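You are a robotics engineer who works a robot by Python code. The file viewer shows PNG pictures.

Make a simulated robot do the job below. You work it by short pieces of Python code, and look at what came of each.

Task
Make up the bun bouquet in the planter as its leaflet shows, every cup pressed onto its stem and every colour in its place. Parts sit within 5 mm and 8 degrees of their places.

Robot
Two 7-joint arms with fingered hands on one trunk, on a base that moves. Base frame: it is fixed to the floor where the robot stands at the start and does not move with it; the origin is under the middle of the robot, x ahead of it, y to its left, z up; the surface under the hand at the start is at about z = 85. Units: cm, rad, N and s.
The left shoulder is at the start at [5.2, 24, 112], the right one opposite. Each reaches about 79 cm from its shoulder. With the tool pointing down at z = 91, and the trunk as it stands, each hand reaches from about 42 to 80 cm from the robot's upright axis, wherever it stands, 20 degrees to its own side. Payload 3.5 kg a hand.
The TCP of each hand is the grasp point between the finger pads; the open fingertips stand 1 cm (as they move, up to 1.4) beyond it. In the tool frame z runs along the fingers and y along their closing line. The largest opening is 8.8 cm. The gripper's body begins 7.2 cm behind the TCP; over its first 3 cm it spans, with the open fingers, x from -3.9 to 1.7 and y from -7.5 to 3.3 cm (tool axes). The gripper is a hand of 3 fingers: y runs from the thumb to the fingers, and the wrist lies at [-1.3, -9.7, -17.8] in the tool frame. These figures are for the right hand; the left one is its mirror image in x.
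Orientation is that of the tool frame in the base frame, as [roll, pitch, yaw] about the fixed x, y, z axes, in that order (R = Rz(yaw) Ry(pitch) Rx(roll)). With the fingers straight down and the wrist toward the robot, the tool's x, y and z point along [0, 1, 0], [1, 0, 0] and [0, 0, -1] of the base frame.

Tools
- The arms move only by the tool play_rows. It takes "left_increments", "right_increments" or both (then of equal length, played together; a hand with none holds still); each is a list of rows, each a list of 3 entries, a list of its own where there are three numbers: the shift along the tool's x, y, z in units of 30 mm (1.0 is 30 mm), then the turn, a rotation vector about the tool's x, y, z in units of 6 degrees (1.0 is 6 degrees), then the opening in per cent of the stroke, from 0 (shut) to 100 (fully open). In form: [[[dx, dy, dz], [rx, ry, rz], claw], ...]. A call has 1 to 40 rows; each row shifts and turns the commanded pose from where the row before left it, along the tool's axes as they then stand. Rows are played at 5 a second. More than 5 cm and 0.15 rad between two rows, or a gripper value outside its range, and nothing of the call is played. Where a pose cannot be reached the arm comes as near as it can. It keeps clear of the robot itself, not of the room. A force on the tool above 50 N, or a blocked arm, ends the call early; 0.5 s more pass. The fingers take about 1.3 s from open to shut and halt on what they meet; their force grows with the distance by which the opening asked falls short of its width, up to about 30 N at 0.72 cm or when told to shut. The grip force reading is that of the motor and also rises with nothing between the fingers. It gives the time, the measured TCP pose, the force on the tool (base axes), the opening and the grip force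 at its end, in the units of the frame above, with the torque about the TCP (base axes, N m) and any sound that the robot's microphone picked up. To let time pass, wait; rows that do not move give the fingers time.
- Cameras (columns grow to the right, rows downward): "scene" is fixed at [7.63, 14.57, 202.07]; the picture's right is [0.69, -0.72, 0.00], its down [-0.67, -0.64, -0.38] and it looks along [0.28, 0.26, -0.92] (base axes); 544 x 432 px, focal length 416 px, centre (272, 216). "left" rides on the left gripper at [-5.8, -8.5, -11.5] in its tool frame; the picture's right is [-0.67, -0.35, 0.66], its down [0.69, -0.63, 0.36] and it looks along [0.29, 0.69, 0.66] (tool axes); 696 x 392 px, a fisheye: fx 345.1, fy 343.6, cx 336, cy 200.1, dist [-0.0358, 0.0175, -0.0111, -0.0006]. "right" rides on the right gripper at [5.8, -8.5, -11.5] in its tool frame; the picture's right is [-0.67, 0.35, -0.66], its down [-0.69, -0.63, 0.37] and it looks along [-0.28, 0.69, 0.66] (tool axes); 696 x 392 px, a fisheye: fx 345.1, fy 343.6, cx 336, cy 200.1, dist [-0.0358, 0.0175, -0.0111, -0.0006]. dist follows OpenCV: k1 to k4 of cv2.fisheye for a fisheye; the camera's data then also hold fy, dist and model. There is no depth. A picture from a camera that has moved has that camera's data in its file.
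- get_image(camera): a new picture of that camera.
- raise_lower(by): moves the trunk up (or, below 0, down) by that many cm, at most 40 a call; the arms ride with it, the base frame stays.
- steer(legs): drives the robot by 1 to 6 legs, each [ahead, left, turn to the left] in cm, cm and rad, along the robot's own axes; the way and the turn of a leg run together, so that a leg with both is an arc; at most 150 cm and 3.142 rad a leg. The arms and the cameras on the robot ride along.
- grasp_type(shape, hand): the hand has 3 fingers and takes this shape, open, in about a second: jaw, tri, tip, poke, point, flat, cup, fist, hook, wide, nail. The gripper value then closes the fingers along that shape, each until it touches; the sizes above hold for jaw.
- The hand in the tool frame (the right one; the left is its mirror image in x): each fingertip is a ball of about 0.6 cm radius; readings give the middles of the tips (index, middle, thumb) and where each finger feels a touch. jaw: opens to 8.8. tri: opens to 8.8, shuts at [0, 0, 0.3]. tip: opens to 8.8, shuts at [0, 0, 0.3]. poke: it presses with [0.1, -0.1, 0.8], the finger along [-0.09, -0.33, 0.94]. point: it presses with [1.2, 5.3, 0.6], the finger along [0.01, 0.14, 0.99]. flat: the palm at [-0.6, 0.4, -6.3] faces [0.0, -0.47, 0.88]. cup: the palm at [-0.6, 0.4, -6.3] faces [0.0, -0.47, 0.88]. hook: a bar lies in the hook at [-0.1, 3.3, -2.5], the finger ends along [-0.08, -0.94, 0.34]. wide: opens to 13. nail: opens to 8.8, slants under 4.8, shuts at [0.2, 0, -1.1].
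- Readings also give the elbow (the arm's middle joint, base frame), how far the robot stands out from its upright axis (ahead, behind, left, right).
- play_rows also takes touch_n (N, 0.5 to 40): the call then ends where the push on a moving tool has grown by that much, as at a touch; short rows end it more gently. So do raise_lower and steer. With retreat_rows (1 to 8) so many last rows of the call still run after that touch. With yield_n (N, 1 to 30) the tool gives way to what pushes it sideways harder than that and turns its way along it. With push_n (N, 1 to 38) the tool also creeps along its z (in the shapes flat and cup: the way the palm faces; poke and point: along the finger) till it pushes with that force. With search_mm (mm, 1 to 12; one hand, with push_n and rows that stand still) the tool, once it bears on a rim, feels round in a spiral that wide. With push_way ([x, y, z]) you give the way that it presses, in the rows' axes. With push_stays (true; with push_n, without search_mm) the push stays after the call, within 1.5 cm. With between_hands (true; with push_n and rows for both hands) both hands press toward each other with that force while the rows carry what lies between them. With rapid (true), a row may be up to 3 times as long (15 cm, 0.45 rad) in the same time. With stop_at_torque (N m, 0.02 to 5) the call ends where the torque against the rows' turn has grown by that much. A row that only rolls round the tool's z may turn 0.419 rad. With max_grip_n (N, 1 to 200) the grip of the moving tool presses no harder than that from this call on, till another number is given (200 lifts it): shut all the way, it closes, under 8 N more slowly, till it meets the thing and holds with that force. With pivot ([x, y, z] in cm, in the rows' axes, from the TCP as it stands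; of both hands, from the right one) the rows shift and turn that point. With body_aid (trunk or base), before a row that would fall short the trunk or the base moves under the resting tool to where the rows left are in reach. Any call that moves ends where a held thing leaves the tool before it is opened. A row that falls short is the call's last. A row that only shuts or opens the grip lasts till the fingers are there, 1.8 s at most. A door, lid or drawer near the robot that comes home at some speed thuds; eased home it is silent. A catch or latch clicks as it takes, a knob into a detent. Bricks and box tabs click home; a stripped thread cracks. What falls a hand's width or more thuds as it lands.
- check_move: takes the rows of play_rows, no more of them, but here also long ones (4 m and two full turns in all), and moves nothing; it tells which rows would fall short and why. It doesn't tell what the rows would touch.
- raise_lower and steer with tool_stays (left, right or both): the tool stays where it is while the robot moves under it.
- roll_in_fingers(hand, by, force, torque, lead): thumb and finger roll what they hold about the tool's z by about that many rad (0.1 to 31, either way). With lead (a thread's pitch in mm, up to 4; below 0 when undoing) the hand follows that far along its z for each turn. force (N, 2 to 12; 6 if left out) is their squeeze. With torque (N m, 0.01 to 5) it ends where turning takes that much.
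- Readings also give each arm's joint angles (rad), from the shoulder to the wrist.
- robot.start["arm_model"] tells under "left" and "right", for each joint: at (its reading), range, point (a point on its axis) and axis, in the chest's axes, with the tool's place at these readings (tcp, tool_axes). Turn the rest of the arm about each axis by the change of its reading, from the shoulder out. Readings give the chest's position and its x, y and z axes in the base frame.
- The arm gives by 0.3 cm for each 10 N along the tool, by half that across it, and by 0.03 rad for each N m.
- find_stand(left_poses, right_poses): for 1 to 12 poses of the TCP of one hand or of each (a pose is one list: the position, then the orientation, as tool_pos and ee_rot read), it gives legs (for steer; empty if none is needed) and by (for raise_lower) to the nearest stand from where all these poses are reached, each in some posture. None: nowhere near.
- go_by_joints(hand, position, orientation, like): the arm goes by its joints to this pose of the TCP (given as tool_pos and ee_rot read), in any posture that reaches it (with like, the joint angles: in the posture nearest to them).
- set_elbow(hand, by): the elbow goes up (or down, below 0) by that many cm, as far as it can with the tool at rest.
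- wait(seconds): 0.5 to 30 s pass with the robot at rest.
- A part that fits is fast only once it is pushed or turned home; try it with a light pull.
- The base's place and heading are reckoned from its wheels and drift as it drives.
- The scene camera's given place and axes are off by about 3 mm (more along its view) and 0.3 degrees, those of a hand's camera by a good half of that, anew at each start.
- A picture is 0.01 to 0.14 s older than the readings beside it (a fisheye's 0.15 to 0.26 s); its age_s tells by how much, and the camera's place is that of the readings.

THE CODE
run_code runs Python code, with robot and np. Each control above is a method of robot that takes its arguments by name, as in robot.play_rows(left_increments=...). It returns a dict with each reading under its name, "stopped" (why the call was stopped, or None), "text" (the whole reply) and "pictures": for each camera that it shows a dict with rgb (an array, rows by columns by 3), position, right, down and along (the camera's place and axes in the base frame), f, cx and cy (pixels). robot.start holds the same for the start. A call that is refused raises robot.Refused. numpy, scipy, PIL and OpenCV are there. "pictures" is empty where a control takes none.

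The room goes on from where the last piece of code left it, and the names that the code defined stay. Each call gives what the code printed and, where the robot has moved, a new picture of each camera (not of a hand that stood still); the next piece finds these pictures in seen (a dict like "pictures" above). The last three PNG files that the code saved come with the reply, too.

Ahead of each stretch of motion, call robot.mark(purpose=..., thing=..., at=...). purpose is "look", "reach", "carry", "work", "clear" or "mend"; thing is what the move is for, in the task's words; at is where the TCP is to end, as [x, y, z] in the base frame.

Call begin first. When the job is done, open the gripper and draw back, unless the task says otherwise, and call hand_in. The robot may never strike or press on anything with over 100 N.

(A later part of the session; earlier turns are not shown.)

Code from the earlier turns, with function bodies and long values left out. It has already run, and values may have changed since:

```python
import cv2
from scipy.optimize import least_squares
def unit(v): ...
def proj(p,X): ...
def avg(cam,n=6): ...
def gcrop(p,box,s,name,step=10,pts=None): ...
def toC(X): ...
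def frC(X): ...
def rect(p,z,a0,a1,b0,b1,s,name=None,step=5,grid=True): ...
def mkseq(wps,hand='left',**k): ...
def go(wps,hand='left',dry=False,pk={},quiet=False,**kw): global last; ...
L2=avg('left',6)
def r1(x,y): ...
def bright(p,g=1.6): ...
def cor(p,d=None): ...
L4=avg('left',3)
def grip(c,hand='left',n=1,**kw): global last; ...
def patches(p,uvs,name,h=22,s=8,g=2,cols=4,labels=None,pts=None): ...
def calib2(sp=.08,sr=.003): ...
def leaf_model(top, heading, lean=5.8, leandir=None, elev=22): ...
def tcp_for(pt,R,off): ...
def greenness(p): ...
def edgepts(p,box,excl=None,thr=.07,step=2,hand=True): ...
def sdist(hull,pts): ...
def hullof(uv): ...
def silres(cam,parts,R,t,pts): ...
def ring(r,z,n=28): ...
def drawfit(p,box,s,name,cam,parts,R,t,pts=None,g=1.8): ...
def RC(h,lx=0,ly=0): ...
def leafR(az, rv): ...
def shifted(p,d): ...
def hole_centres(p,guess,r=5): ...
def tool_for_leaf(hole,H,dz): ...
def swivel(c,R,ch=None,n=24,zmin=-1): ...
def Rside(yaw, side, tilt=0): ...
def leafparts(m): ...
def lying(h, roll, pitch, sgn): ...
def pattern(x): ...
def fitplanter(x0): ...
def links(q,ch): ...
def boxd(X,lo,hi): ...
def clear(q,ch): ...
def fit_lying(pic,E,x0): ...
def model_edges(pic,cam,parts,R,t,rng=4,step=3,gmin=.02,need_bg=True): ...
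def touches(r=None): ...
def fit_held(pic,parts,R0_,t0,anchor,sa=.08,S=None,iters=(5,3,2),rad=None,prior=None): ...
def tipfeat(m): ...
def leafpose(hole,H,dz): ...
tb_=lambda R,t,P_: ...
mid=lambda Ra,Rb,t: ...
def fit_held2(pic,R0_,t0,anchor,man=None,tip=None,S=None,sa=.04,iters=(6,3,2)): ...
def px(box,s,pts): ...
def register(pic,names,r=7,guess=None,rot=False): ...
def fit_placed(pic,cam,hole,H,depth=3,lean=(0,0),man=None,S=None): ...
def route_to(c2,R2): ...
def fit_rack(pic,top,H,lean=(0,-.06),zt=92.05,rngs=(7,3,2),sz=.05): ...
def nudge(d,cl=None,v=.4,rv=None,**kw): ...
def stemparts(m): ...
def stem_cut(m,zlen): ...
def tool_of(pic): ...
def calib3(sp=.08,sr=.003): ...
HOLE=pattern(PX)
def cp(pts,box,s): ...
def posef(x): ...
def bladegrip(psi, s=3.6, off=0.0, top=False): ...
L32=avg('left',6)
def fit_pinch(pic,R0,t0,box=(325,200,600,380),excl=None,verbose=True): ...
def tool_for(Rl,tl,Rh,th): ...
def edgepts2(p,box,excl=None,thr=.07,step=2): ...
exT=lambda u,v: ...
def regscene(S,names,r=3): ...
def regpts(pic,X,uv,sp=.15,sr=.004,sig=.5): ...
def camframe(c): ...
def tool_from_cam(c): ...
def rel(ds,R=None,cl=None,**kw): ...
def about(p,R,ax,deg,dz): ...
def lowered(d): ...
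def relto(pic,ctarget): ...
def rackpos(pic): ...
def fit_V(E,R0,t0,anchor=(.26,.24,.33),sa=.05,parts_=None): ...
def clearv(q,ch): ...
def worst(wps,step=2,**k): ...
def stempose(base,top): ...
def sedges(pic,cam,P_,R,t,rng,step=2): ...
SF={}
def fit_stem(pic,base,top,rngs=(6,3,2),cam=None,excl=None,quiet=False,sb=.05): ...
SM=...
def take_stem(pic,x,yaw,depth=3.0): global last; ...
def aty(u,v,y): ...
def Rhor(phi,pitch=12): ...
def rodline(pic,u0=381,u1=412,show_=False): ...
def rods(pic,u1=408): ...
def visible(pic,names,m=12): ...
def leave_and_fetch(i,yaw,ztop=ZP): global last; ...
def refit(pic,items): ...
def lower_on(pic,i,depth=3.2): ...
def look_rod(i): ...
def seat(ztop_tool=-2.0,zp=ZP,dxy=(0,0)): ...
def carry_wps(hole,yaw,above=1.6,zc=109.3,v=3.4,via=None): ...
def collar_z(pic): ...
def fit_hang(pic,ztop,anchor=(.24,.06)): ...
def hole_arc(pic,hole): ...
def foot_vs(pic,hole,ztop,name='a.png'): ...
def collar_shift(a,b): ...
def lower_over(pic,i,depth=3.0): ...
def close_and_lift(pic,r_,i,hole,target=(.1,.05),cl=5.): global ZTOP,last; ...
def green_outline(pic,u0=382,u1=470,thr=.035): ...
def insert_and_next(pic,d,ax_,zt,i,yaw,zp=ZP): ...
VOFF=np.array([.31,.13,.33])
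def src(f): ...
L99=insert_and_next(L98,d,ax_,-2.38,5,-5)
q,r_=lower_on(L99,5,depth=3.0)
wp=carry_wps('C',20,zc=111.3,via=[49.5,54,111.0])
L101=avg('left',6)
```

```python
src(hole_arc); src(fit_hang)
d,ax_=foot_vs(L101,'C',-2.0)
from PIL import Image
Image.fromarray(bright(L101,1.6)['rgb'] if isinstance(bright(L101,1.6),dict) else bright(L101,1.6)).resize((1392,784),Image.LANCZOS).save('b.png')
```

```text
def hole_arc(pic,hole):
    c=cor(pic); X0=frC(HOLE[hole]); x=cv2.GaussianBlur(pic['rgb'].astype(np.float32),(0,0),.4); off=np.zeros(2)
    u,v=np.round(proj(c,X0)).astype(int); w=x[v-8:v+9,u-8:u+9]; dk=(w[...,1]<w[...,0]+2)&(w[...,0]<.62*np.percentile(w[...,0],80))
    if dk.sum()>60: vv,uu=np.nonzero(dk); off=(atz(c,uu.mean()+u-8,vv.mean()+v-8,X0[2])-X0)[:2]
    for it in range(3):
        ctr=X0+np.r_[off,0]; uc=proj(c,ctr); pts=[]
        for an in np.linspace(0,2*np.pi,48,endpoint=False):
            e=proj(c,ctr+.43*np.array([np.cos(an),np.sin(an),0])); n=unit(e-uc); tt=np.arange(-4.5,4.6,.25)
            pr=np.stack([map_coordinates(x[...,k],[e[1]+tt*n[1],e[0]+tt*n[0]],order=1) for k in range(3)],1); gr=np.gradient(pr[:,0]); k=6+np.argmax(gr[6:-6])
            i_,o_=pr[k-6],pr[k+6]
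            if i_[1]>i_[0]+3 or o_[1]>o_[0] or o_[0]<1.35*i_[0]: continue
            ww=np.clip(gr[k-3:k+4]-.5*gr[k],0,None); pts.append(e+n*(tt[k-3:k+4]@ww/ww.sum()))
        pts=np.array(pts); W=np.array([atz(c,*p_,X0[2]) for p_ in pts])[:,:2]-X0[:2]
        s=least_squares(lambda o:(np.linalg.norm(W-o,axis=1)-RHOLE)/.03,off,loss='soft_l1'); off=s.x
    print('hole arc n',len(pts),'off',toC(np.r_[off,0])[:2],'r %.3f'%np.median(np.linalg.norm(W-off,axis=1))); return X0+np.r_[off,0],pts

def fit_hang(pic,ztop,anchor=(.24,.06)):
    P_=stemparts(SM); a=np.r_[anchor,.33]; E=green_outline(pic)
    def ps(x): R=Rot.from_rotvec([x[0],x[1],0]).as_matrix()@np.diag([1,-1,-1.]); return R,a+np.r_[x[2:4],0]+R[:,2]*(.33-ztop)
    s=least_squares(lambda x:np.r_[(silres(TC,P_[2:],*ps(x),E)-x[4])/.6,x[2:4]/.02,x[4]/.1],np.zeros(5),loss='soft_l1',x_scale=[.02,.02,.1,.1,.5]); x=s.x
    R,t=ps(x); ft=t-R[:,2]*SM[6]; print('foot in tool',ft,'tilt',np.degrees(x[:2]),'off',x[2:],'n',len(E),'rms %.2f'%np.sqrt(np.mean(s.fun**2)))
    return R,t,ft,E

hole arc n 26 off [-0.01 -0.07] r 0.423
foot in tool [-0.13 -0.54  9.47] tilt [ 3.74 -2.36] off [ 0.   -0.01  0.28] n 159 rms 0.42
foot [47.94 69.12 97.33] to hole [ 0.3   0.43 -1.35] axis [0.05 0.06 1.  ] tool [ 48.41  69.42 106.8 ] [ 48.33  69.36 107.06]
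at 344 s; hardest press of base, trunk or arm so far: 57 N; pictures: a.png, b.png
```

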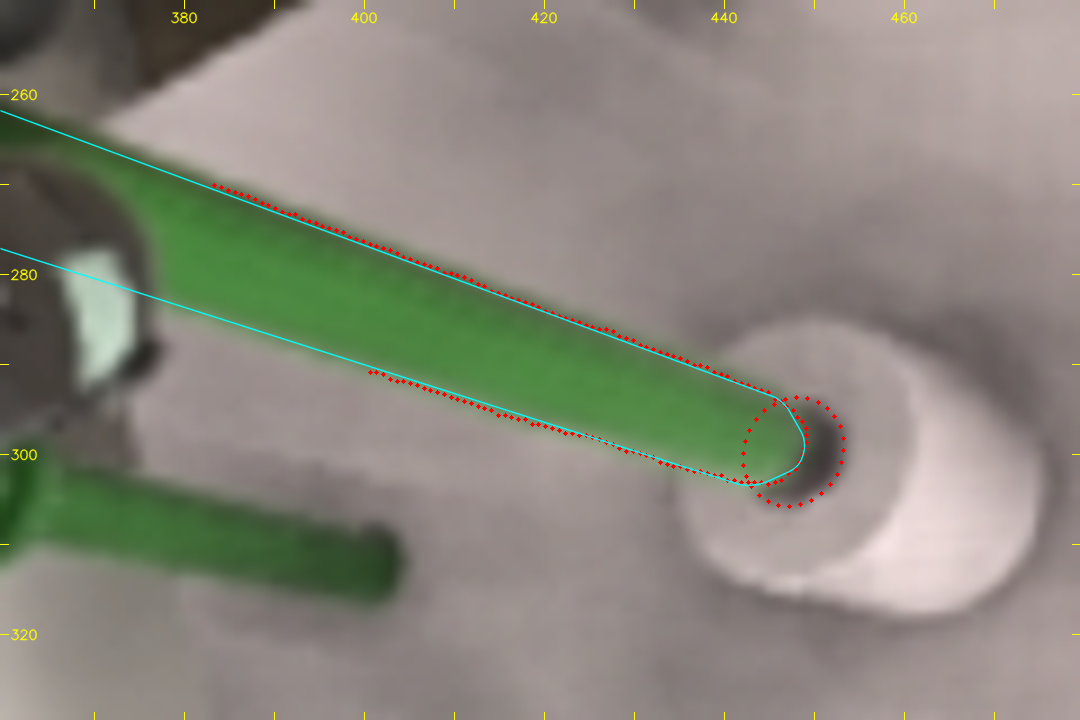

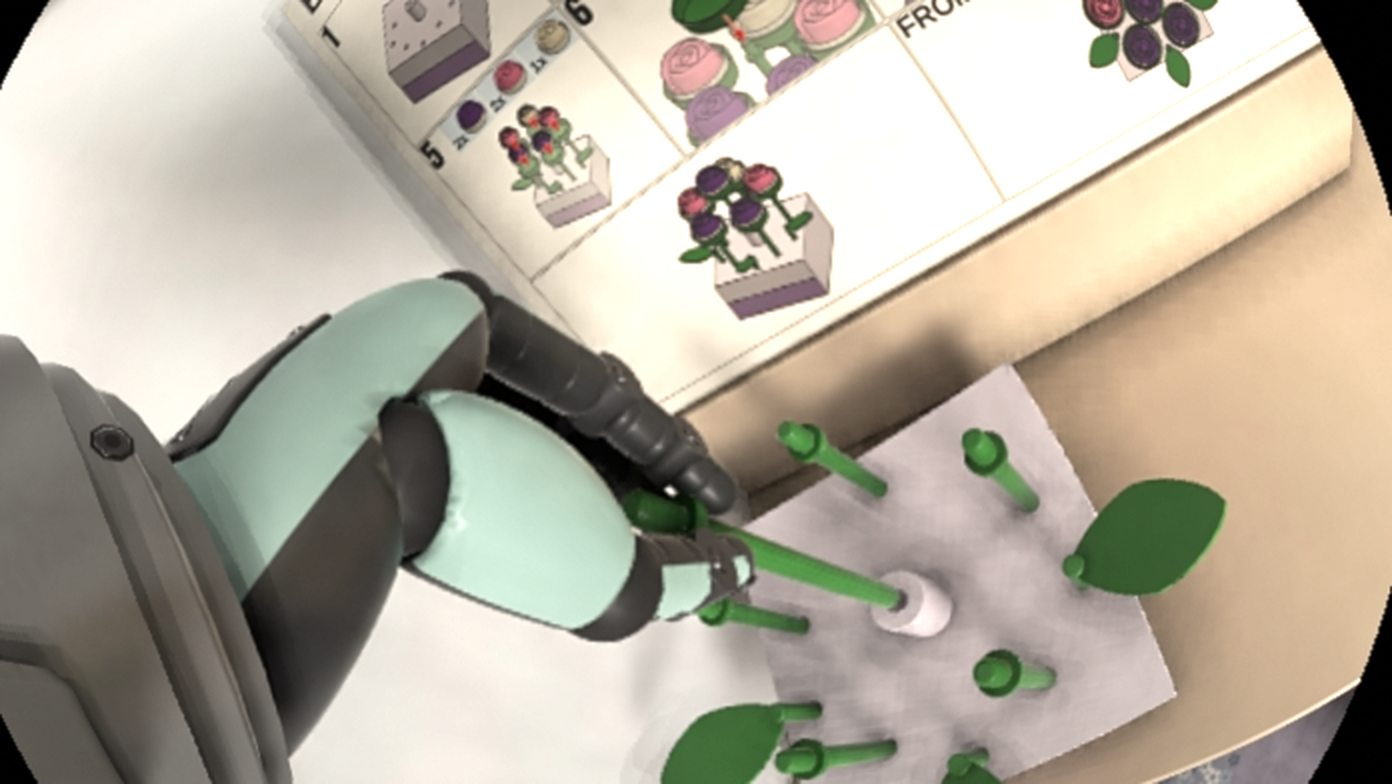

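```python
robot.mark(purpose='carry',thing='stem 6 into the centre post',at=[float(v) for v in frC([48.3,69.5,101.1])])
rel([(d[0],d[1],d[2]+.45,.5)],quiet=True)
L102=avg('left',6); d,ax_=foot_vs(L102,'C',-2.0); gcrop(bright(L102,1.8),(290,220,470,320),6.5,'b.png')
```

```text
hole arc n 32 off [-0.03 -0.08] r 0.432
foot in tool [-0.14 -0.51  9.47] tilt [ 3.55 -2.42] off [ 0.   -0.01  0.26] n 158 rms 0.40
foot [48.27 69.57 96.39] to hole [-0.05 -0.03 -0.41] axis [0.04 0.06 1.  ] tool [ 48.7   69.87 105.87] [ 48.73  69.97 106.02]
at 345 s; hardest press of base, trunk or arm so far: 57 N; pictures: scene, left, a.png, b.png
```

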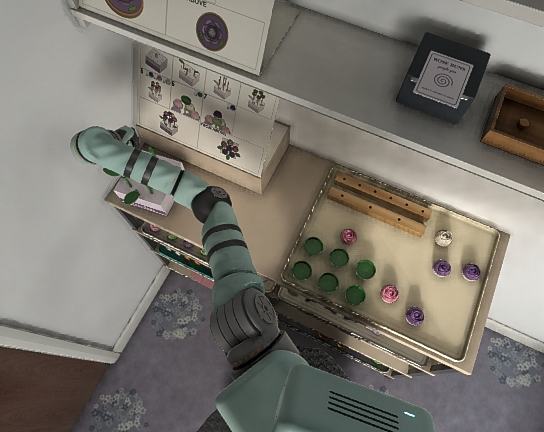

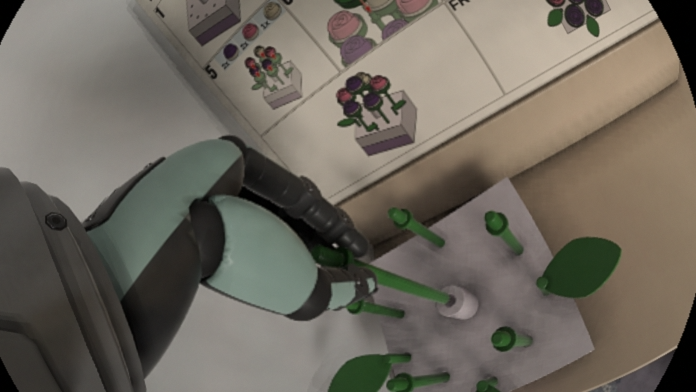

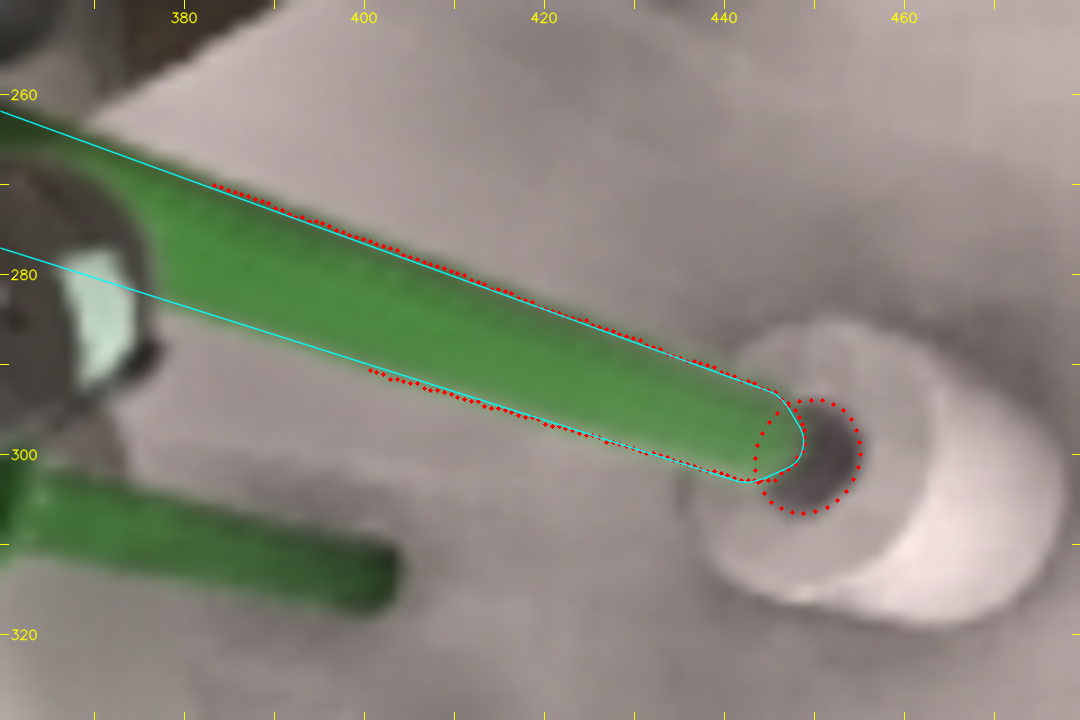

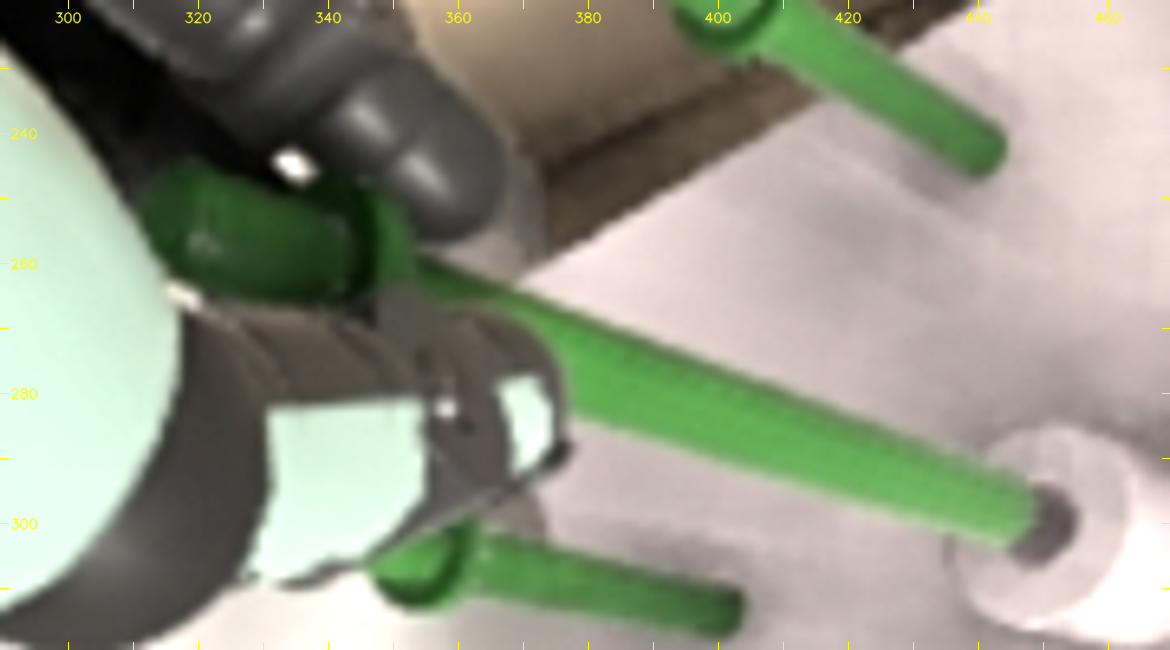

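```python
L103=insert_and_next(L102,d,ax_,-2.0,None,0,zp=103.45)
```

```text
collar change 0.026470588235294117
tcp z 100.86
at 348 s; hardest press of base, trunk or arm so far: 57 N; pictures: scene, left, c.png, b.png
```

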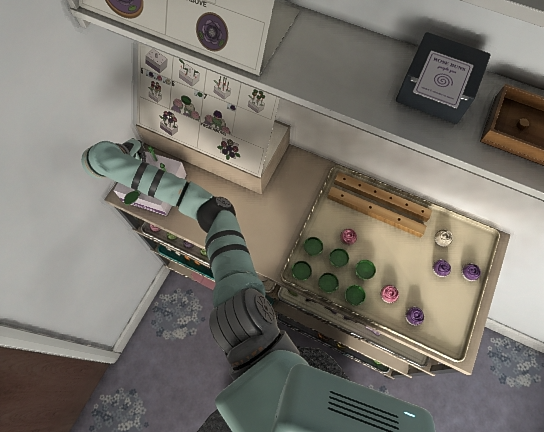

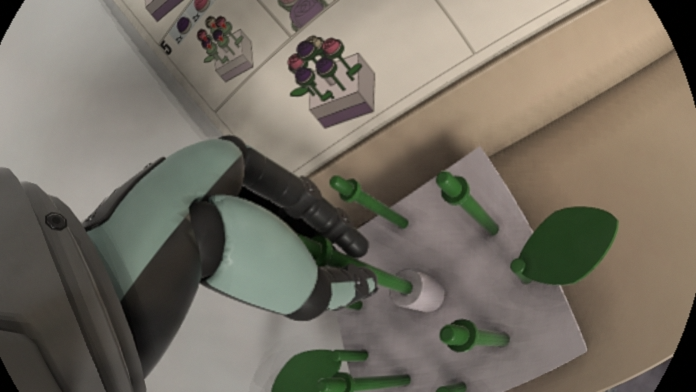

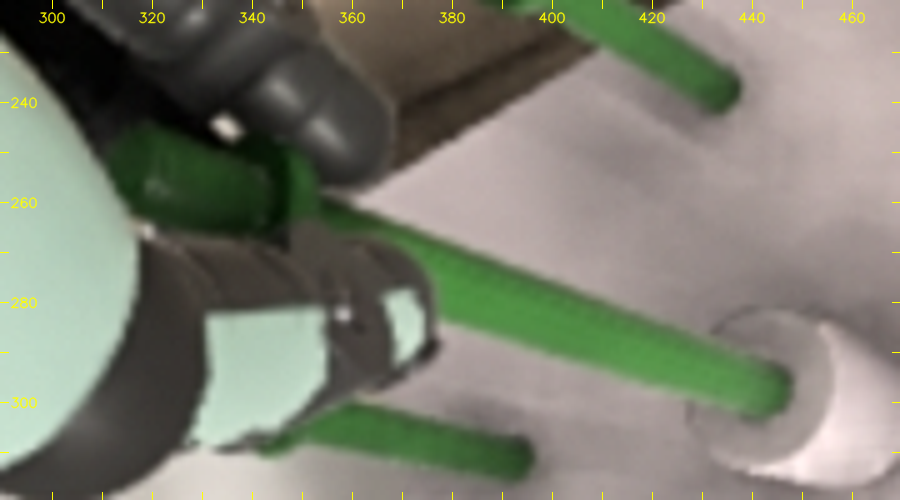

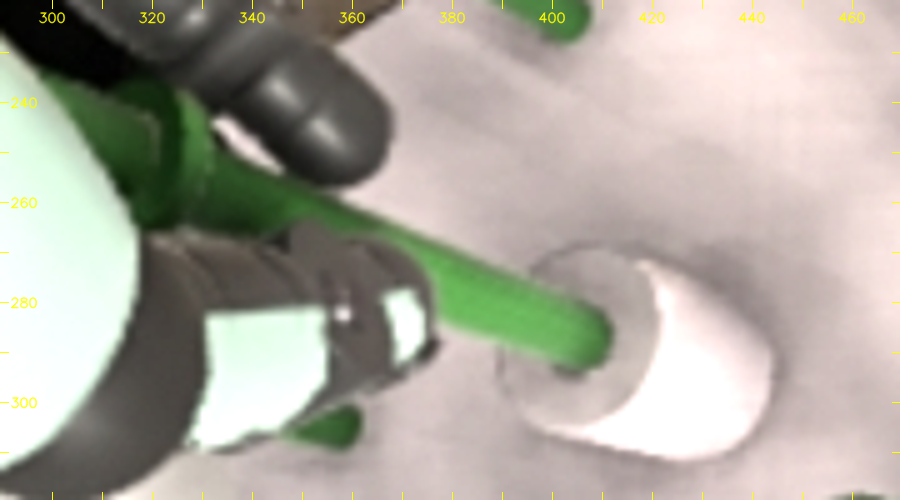

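```python
robot.mark(purpose='clear',thing='the centre stem',at=[float(v) for v in frC([48.4,69.4,106.5])])
grip(28,max_grip_n=200)
L104=avg('left',8); gcrop(bright(L104,1.8),(280,210,470,320),6.2,'a.png')
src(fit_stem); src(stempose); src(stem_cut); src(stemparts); print(SM)
```

```text
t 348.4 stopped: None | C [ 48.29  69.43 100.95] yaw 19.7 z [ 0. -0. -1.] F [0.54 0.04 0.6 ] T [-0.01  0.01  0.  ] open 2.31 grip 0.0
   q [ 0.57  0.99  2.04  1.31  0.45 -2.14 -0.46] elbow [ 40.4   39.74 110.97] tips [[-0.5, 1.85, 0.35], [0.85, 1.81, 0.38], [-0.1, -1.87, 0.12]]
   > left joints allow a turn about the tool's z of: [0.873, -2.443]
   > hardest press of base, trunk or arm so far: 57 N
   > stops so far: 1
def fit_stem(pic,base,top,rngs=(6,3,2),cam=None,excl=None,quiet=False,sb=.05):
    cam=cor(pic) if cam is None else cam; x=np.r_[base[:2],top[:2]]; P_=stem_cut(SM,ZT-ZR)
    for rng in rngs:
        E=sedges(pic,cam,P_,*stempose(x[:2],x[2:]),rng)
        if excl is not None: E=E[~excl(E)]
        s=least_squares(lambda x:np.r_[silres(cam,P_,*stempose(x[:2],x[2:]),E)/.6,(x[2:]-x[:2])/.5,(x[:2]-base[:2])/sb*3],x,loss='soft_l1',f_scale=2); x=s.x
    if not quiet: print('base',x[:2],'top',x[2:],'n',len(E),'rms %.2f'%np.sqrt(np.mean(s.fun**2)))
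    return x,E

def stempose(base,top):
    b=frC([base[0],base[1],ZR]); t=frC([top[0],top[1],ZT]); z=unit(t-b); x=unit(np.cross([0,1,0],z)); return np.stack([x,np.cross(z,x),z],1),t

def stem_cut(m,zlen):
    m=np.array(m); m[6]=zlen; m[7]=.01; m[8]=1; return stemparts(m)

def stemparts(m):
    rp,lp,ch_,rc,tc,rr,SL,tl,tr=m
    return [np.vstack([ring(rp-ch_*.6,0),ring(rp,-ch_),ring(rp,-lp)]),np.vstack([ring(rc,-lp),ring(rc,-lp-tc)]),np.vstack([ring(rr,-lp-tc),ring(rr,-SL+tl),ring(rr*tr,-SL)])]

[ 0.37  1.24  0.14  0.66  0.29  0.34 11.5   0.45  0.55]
at 348 s; hardest press of base, trunk or arm so far: 57 N; pictures: scene, left, a.png
```

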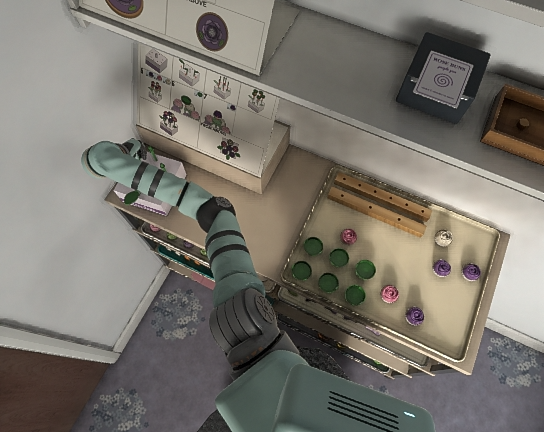

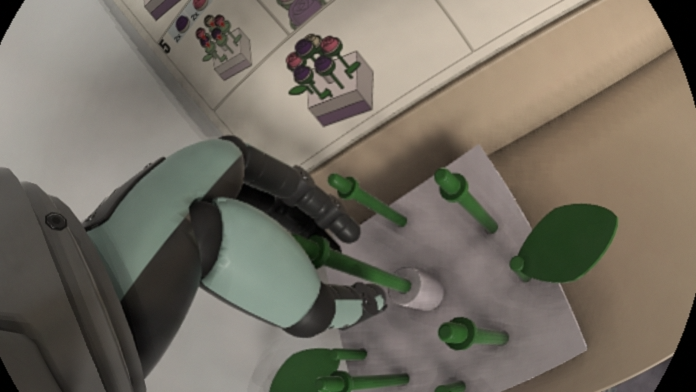

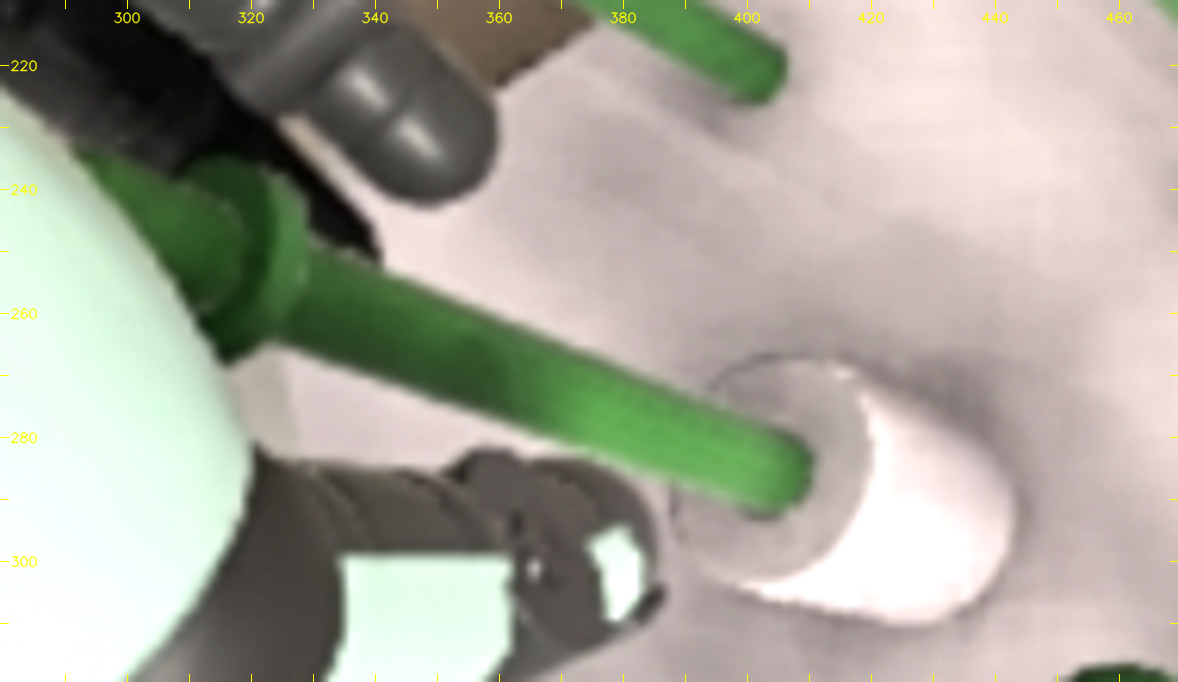

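```python
def setpose(hole,x):
    b=frC(HOLE[hole]+[x[3],x[4],0]); t=frC(x[:3]); z=unit(t-b); xx=unit(np.cross([0,1,0],z)); return np.stack([xx,np.cross(z,xx),z],1),t
def fit_set(pic,hole,x0=None,cam=None,rngs=(7,4,2),zfix=None,quiet=False):
    cam=cor(pic) if cam is None else cam; h=HOLE[hole]
    x=np.r_[h[:2],h[2]+7.5,0,0] if x0 is None else np.r_[x0[:3],0,0]
    for rng in rngs:
        E=sedges(pic,cam,stem_cut(SM,x[2]-h[2]),*setpose(hole,x),rng)
        if len(E)<8: print(hole,'few edges'); return x,E
        s=least_squares(lambda x:np.r_[silres(cam,stem_cut(SM,x[2]-h[2]),*setpose(hole,x),E)/.6,(x[:2]-h[:2]-x[3:])/.4,x[3:]/.05,[(x[2]-zfix)/.01] if zfix else []],x,loss='soft_l1',f_scale=2); x=s.x
    if not quiet: print(hole,'top',x[:3],'lean',x[:2]-h[:2]-x[3:],'base off',x[3:],'n',len(E),'rms %.2f'%np.sqrt(np.mean(s.fun**2)))
    return x,E
def drawsets(pic,fits,box,s,name,cam=None,g=1.8):
    cam=cor(pic) if cam is None else cam
    gcrop(bright(pic,g),box,s,name,pts=np.vstack([E for x,E in fits.values()])); im=np.array(Image.open(name))
    for k,(x,E) in fits.items():
        R,t=setpose(k,x)
        for P_ in stem_cut(SM,x[2]-HOLE[k][2]):
            h=hullof(proj(cam,P_@R.T+t)); cv2.polylines(im,[np.round((h+.5-box[:2])*s).astype(np.int32)],True,(0,255,255),1,cv2.LINE_AA)
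    Image.fromarray(im).save(name)
F104={k:fit_set(L104,k) for k in ['B','BR','FR','FL']}
F104['C']=fit_set(L104,'C',x0=[48.24,69.6,104.2])
drawsets(L104,F104,(280,160,540,392),4,'a.png')
F102={k:fit_set(L102,k) for k in ['B','BR','FR','FL','BL']}
drawsets(L102,F102,(330,190,560,392),4.5,'b.png')
```

```text
B top [ 53.83  70.21 100.44] lean [ 0.01 -0.01] base off [-0.1  -0.12] n 79 rms 0.70
BR top [ 50.43  64.3  100.68] lean [-0.14 -0.03] base off [-0.11 -0.12] n 86 rms 0.78
FR top [ 44.24  65.82 100.61] lean [0.22 0.21] base off [-0.05 -0.09] n 51 rms 0.49
FL top [ 43.21  72.07 100.7 ] lean [-0.   -0.18] base off [-0.01 -0.13] n 44 rms 0.61
C top [ 47.54  68.42 105.6 ] lean [-0.59 -1.01] base off [-0.11 -0.2 ] n 76 rms 0.94
B top [ 53.83  70.2  100.35] lean [ 0.02 -0.01] base off [-0.1  -0.13] n 50 rms 0.67
BR top [ 50.59  64.41 100.4 ] lean [0.01 0.01] base off [-0.09 -0.05] n 51 rms 0.47
FR top [ 44.34  65.9  100.42] lean [0.26 0.19] base off [0.01 0.  ] n 22 rms 0.29
FL top [ 43.3   72.24 100.54] lean [0.01 0.02] base off [ 0.06 -0.15] n 44 rms 0.62
BL top [ 49.25  74.98 100.39] lean [-0.04 -0.09] base off [-0.02 -0.17] n 47 rms 0.61
at 348 s; hardest press of base, trunk or arm so far: 57 N; pictures: a.png, b.png
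```

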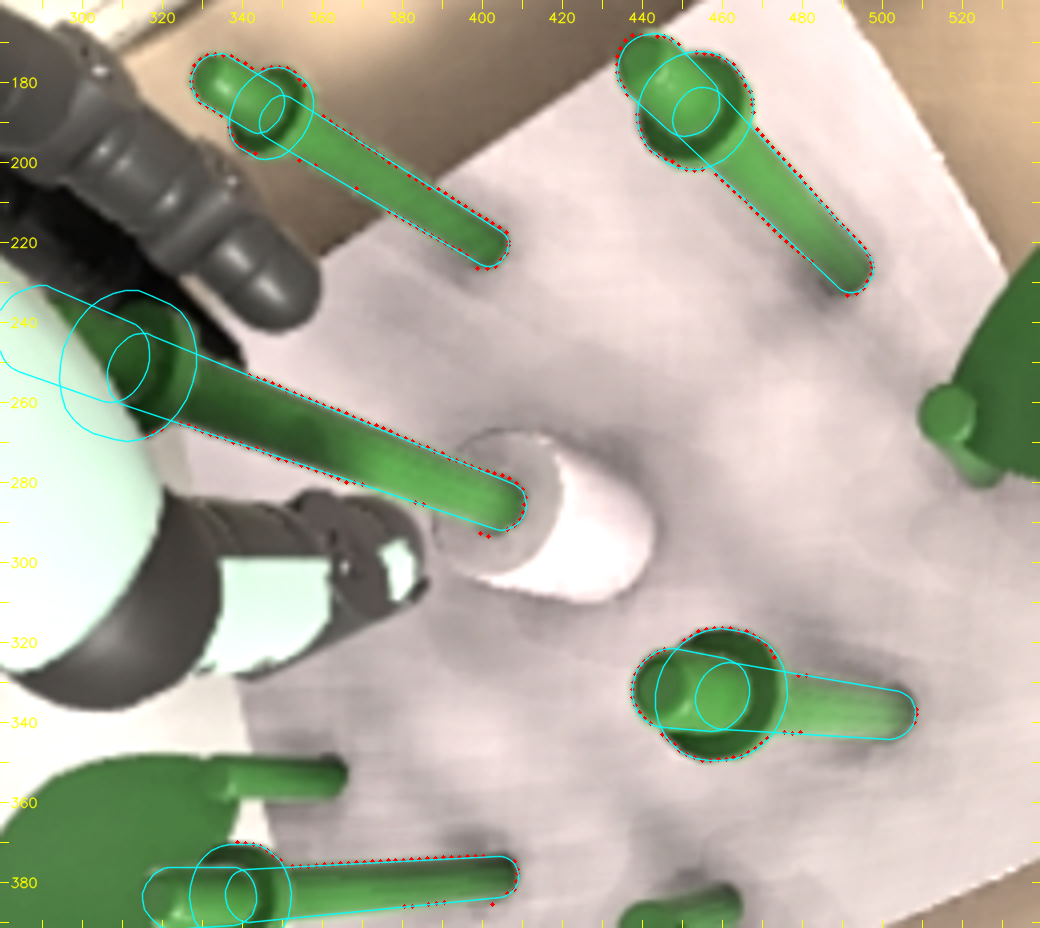

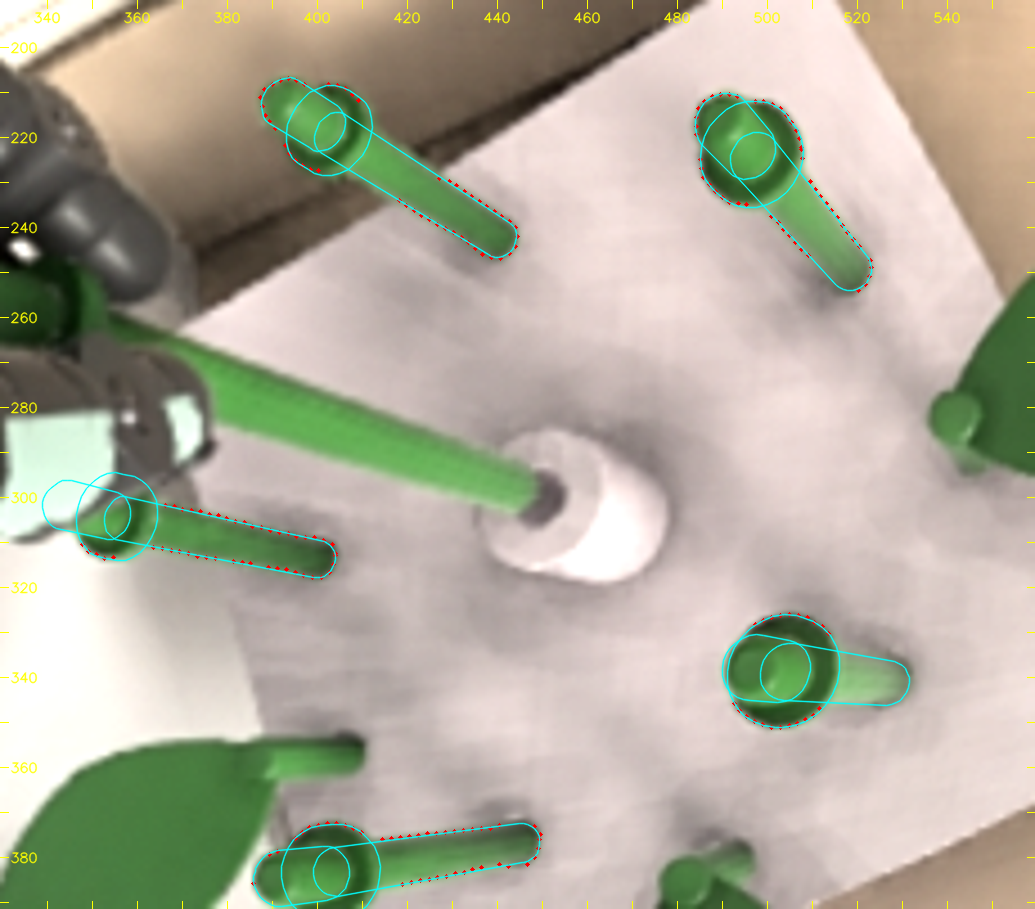

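```python
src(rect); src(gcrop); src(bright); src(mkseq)
for i in range(0,105):
    p=globals().get('L%d'%i)
    if isinstance(p,dict) and 'rgb' in p:
        c=toC(p['position']); al=toC(p['along'])
        print(i,np.round(c,0),np.round(al,1),end=' | ')
```

```text
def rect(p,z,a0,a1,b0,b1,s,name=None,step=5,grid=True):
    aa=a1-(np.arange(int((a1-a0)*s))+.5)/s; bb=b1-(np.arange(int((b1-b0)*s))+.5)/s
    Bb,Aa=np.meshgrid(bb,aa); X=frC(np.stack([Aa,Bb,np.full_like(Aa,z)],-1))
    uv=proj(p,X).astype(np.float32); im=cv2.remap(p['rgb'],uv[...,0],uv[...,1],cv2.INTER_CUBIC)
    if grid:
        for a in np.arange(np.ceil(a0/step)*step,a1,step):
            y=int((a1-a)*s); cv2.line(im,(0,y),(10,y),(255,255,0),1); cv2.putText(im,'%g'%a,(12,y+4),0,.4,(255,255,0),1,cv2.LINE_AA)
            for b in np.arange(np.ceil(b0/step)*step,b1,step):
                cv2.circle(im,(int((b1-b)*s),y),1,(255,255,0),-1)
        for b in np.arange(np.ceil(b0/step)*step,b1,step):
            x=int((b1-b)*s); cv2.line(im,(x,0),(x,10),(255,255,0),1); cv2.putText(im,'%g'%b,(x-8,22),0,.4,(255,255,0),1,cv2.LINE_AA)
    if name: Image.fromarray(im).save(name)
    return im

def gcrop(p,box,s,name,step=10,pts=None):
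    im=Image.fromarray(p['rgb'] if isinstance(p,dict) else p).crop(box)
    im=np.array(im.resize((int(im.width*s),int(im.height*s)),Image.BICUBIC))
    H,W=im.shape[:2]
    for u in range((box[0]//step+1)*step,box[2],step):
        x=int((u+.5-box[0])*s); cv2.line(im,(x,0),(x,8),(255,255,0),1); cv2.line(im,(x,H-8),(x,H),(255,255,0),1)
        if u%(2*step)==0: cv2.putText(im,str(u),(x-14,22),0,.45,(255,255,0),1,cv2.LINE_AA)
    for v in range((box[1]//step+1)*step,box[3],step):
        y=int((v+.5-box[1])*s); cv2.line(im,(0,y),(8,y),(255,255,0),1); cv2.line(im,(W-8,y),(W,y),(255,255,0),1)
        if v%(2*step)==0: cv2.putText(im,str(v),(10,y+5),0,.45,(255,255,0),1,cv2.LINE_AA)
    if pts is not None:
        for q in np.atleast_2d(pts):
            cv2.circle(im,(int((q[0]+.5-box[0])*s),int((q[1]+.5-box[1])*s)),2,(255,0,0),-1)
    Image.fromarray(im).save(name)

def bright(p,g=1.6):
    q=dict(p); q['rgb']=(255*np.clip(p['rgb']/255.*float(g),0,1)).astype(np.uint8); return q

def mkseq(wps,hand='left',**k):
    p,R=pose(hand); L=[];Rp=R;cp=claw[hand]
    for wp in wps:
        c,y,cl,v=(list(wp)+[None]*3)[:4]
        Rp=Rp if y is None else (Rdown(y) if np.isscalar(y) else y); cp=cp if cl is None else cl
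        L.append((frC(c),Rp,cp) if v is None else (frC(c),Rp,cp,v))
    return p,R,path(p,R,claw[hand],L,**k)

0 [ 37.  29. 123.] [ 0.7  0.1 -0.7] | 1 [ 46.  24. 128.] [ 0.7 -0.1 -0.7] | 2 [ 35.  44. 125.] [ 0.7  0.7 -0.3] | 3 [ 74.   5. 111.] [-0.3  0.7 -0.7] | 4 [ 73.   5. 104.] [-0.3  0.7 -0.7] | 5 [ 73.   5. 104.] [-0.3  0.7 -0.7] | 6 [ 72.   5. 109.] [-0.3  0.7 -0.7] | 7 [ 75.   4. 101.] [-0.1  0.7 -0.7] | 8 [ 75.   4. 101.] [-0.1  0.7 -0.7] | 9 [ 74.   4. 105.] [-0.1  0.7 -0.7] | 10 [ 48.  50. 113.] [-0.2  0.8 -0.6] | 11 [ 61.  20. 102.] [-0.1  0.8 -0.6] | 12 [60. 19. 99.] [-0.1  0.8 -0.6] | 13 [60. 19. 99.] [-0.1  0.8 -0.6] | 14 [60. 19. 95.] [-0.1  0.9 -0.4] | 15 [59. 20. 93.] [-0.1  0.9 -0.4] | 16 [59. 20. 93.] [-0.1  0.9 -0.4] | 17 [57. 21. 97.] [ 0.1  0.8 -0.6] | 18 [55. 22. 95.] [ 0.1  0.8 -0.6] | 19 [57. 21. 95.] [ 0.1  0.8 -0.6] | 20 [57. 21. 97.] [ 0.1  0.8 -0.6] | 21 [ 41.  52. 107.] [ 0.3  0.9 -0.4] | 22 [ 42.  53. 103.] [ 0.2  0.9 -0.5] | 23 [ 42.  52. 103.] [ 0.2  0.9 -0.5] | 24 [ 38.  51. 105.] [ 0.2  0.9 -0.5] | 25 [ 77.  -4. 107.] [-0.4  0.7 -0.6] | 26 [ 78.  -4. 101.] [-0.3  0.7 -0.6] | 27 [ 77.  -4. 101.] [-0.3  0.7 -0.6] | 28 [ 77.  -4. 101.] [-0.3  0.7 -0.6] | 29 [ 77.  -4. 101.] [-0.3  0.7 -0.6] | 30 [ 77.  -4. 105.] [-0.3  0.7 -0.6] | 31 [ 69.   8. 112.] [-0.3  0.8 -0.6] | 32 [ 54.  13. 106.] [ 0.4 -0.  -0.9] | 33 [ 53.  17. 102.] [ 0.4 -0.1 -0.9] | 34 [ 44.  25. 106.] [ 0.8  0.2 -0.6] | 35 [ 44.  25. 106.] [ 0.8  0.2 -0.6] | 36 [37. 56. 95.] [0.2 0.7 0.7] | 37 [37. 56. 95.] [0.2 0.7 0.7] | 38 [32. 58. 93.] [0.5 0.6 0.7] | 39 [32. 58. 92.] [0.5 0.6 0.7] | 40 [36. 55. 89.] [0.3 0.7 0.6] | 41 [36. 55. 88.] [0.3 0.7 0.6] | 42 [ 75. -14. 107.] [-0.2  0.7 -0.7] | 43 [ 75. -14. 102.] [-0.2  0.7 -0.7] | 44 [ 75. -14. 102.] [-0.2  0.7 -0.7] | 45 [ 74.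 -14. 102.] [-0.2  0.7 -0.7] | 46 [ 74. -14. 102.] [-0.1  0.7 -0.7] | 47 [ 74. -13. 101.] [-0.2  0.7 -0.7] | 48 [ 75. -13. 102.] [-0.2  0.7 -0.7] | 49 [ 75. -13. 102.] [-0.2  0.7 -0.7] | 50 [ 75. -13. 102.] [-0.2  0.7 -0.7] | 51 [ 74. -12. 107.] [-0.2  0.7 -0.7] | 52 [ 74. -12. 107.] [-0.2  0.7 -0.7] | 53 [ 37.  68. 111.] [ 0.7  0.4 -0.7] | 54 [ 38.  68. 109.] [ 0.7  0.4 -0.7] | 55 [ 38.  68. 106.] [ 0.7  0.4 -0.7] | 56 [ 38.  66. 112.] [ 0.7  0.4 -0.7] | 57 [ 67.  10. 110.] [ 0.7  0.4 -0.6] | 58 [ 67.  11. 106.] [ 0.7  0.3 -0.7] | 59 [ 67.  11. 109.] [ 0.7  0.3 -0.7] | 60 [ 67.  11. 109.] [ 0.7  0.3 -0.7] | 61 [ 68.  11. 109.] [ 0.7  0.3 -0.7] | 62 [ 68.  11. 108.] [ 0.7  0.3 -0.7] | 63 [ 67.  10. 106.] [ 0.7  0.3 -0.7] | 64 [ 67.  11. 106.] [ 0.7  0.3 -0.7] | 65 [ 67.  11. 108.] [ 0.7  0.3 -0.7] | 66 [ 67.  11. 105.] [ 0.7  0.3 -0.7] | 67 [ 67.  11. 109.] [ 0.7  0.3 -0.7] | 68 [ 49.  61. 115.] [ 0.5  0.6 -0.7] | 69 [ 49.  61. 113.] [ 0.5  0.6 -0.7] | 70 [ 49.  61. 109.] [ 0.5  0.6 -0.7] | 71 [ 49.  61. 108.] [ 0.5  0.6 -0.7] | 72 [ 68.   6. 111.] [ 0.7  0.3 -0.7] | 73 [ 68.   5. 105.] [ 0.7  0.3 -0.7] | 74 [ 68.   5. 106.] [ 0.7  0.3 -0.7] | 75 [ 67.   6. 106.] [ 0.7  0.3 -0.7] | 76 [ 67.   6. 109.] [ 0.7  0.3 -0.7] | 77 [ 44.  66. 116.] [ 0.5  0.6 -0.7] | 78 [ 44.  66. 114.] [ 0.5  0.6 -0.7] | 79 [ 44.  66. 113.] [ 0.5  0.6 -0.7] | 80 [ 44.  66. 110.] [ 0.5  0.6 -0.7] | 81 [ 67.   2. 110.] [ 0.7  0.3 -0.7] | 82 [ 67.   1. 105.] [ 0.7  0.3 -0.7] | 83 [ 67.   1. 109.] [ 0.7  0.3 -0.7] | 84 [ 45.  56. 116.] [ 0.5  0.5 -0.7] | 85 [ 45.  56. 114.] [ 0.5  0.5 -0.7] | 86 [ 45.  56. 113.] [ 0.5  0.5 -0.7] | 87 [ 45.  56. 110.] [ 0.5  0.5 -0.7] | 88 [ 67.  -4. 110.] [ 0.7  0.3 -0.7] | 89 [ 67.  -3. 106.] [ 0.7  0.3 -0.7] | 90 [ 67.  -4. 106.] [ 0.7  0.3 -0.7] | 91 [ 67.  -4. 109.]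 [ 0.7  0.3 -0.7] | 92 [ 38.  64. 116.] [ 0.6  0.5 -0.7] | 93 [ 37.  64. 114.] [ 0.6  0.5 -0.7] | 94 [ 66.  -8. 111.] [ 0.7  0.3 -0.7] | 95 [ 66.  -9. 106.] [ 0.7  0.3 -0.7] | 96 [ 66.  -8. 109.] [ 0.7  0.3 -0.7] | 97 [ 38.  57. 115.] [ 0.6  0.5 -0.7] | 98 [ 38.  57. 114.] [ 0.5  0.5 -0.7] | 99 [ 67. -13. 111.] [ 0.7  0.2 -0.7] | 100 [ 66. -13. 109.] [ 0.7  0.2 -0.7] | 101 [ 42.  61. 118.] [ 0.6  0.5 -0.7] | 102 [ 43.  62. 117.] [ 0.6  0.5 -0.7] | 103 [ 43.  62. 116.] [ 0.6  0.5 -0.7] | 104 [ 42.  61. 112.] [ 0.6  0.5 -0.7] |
at 348 s; hardest press of base, trunk or arm so far: 57 N; pictures: none, as the robot has not moved
```

```python
def big(p,name,g=1.5,s=2): Image.fromarray(bright(p,g)['rgb']).resize((int(696*s),int(392*s)),Image.LANCZOS).save(name)
big(L2,'a.png'); big(L4,'b.png'); big(L32,'c.png')
```

```text
at 348 s; hardest press of base, trunk or arm so far: 57 N; pictures: a.png, b.png, c.png
```

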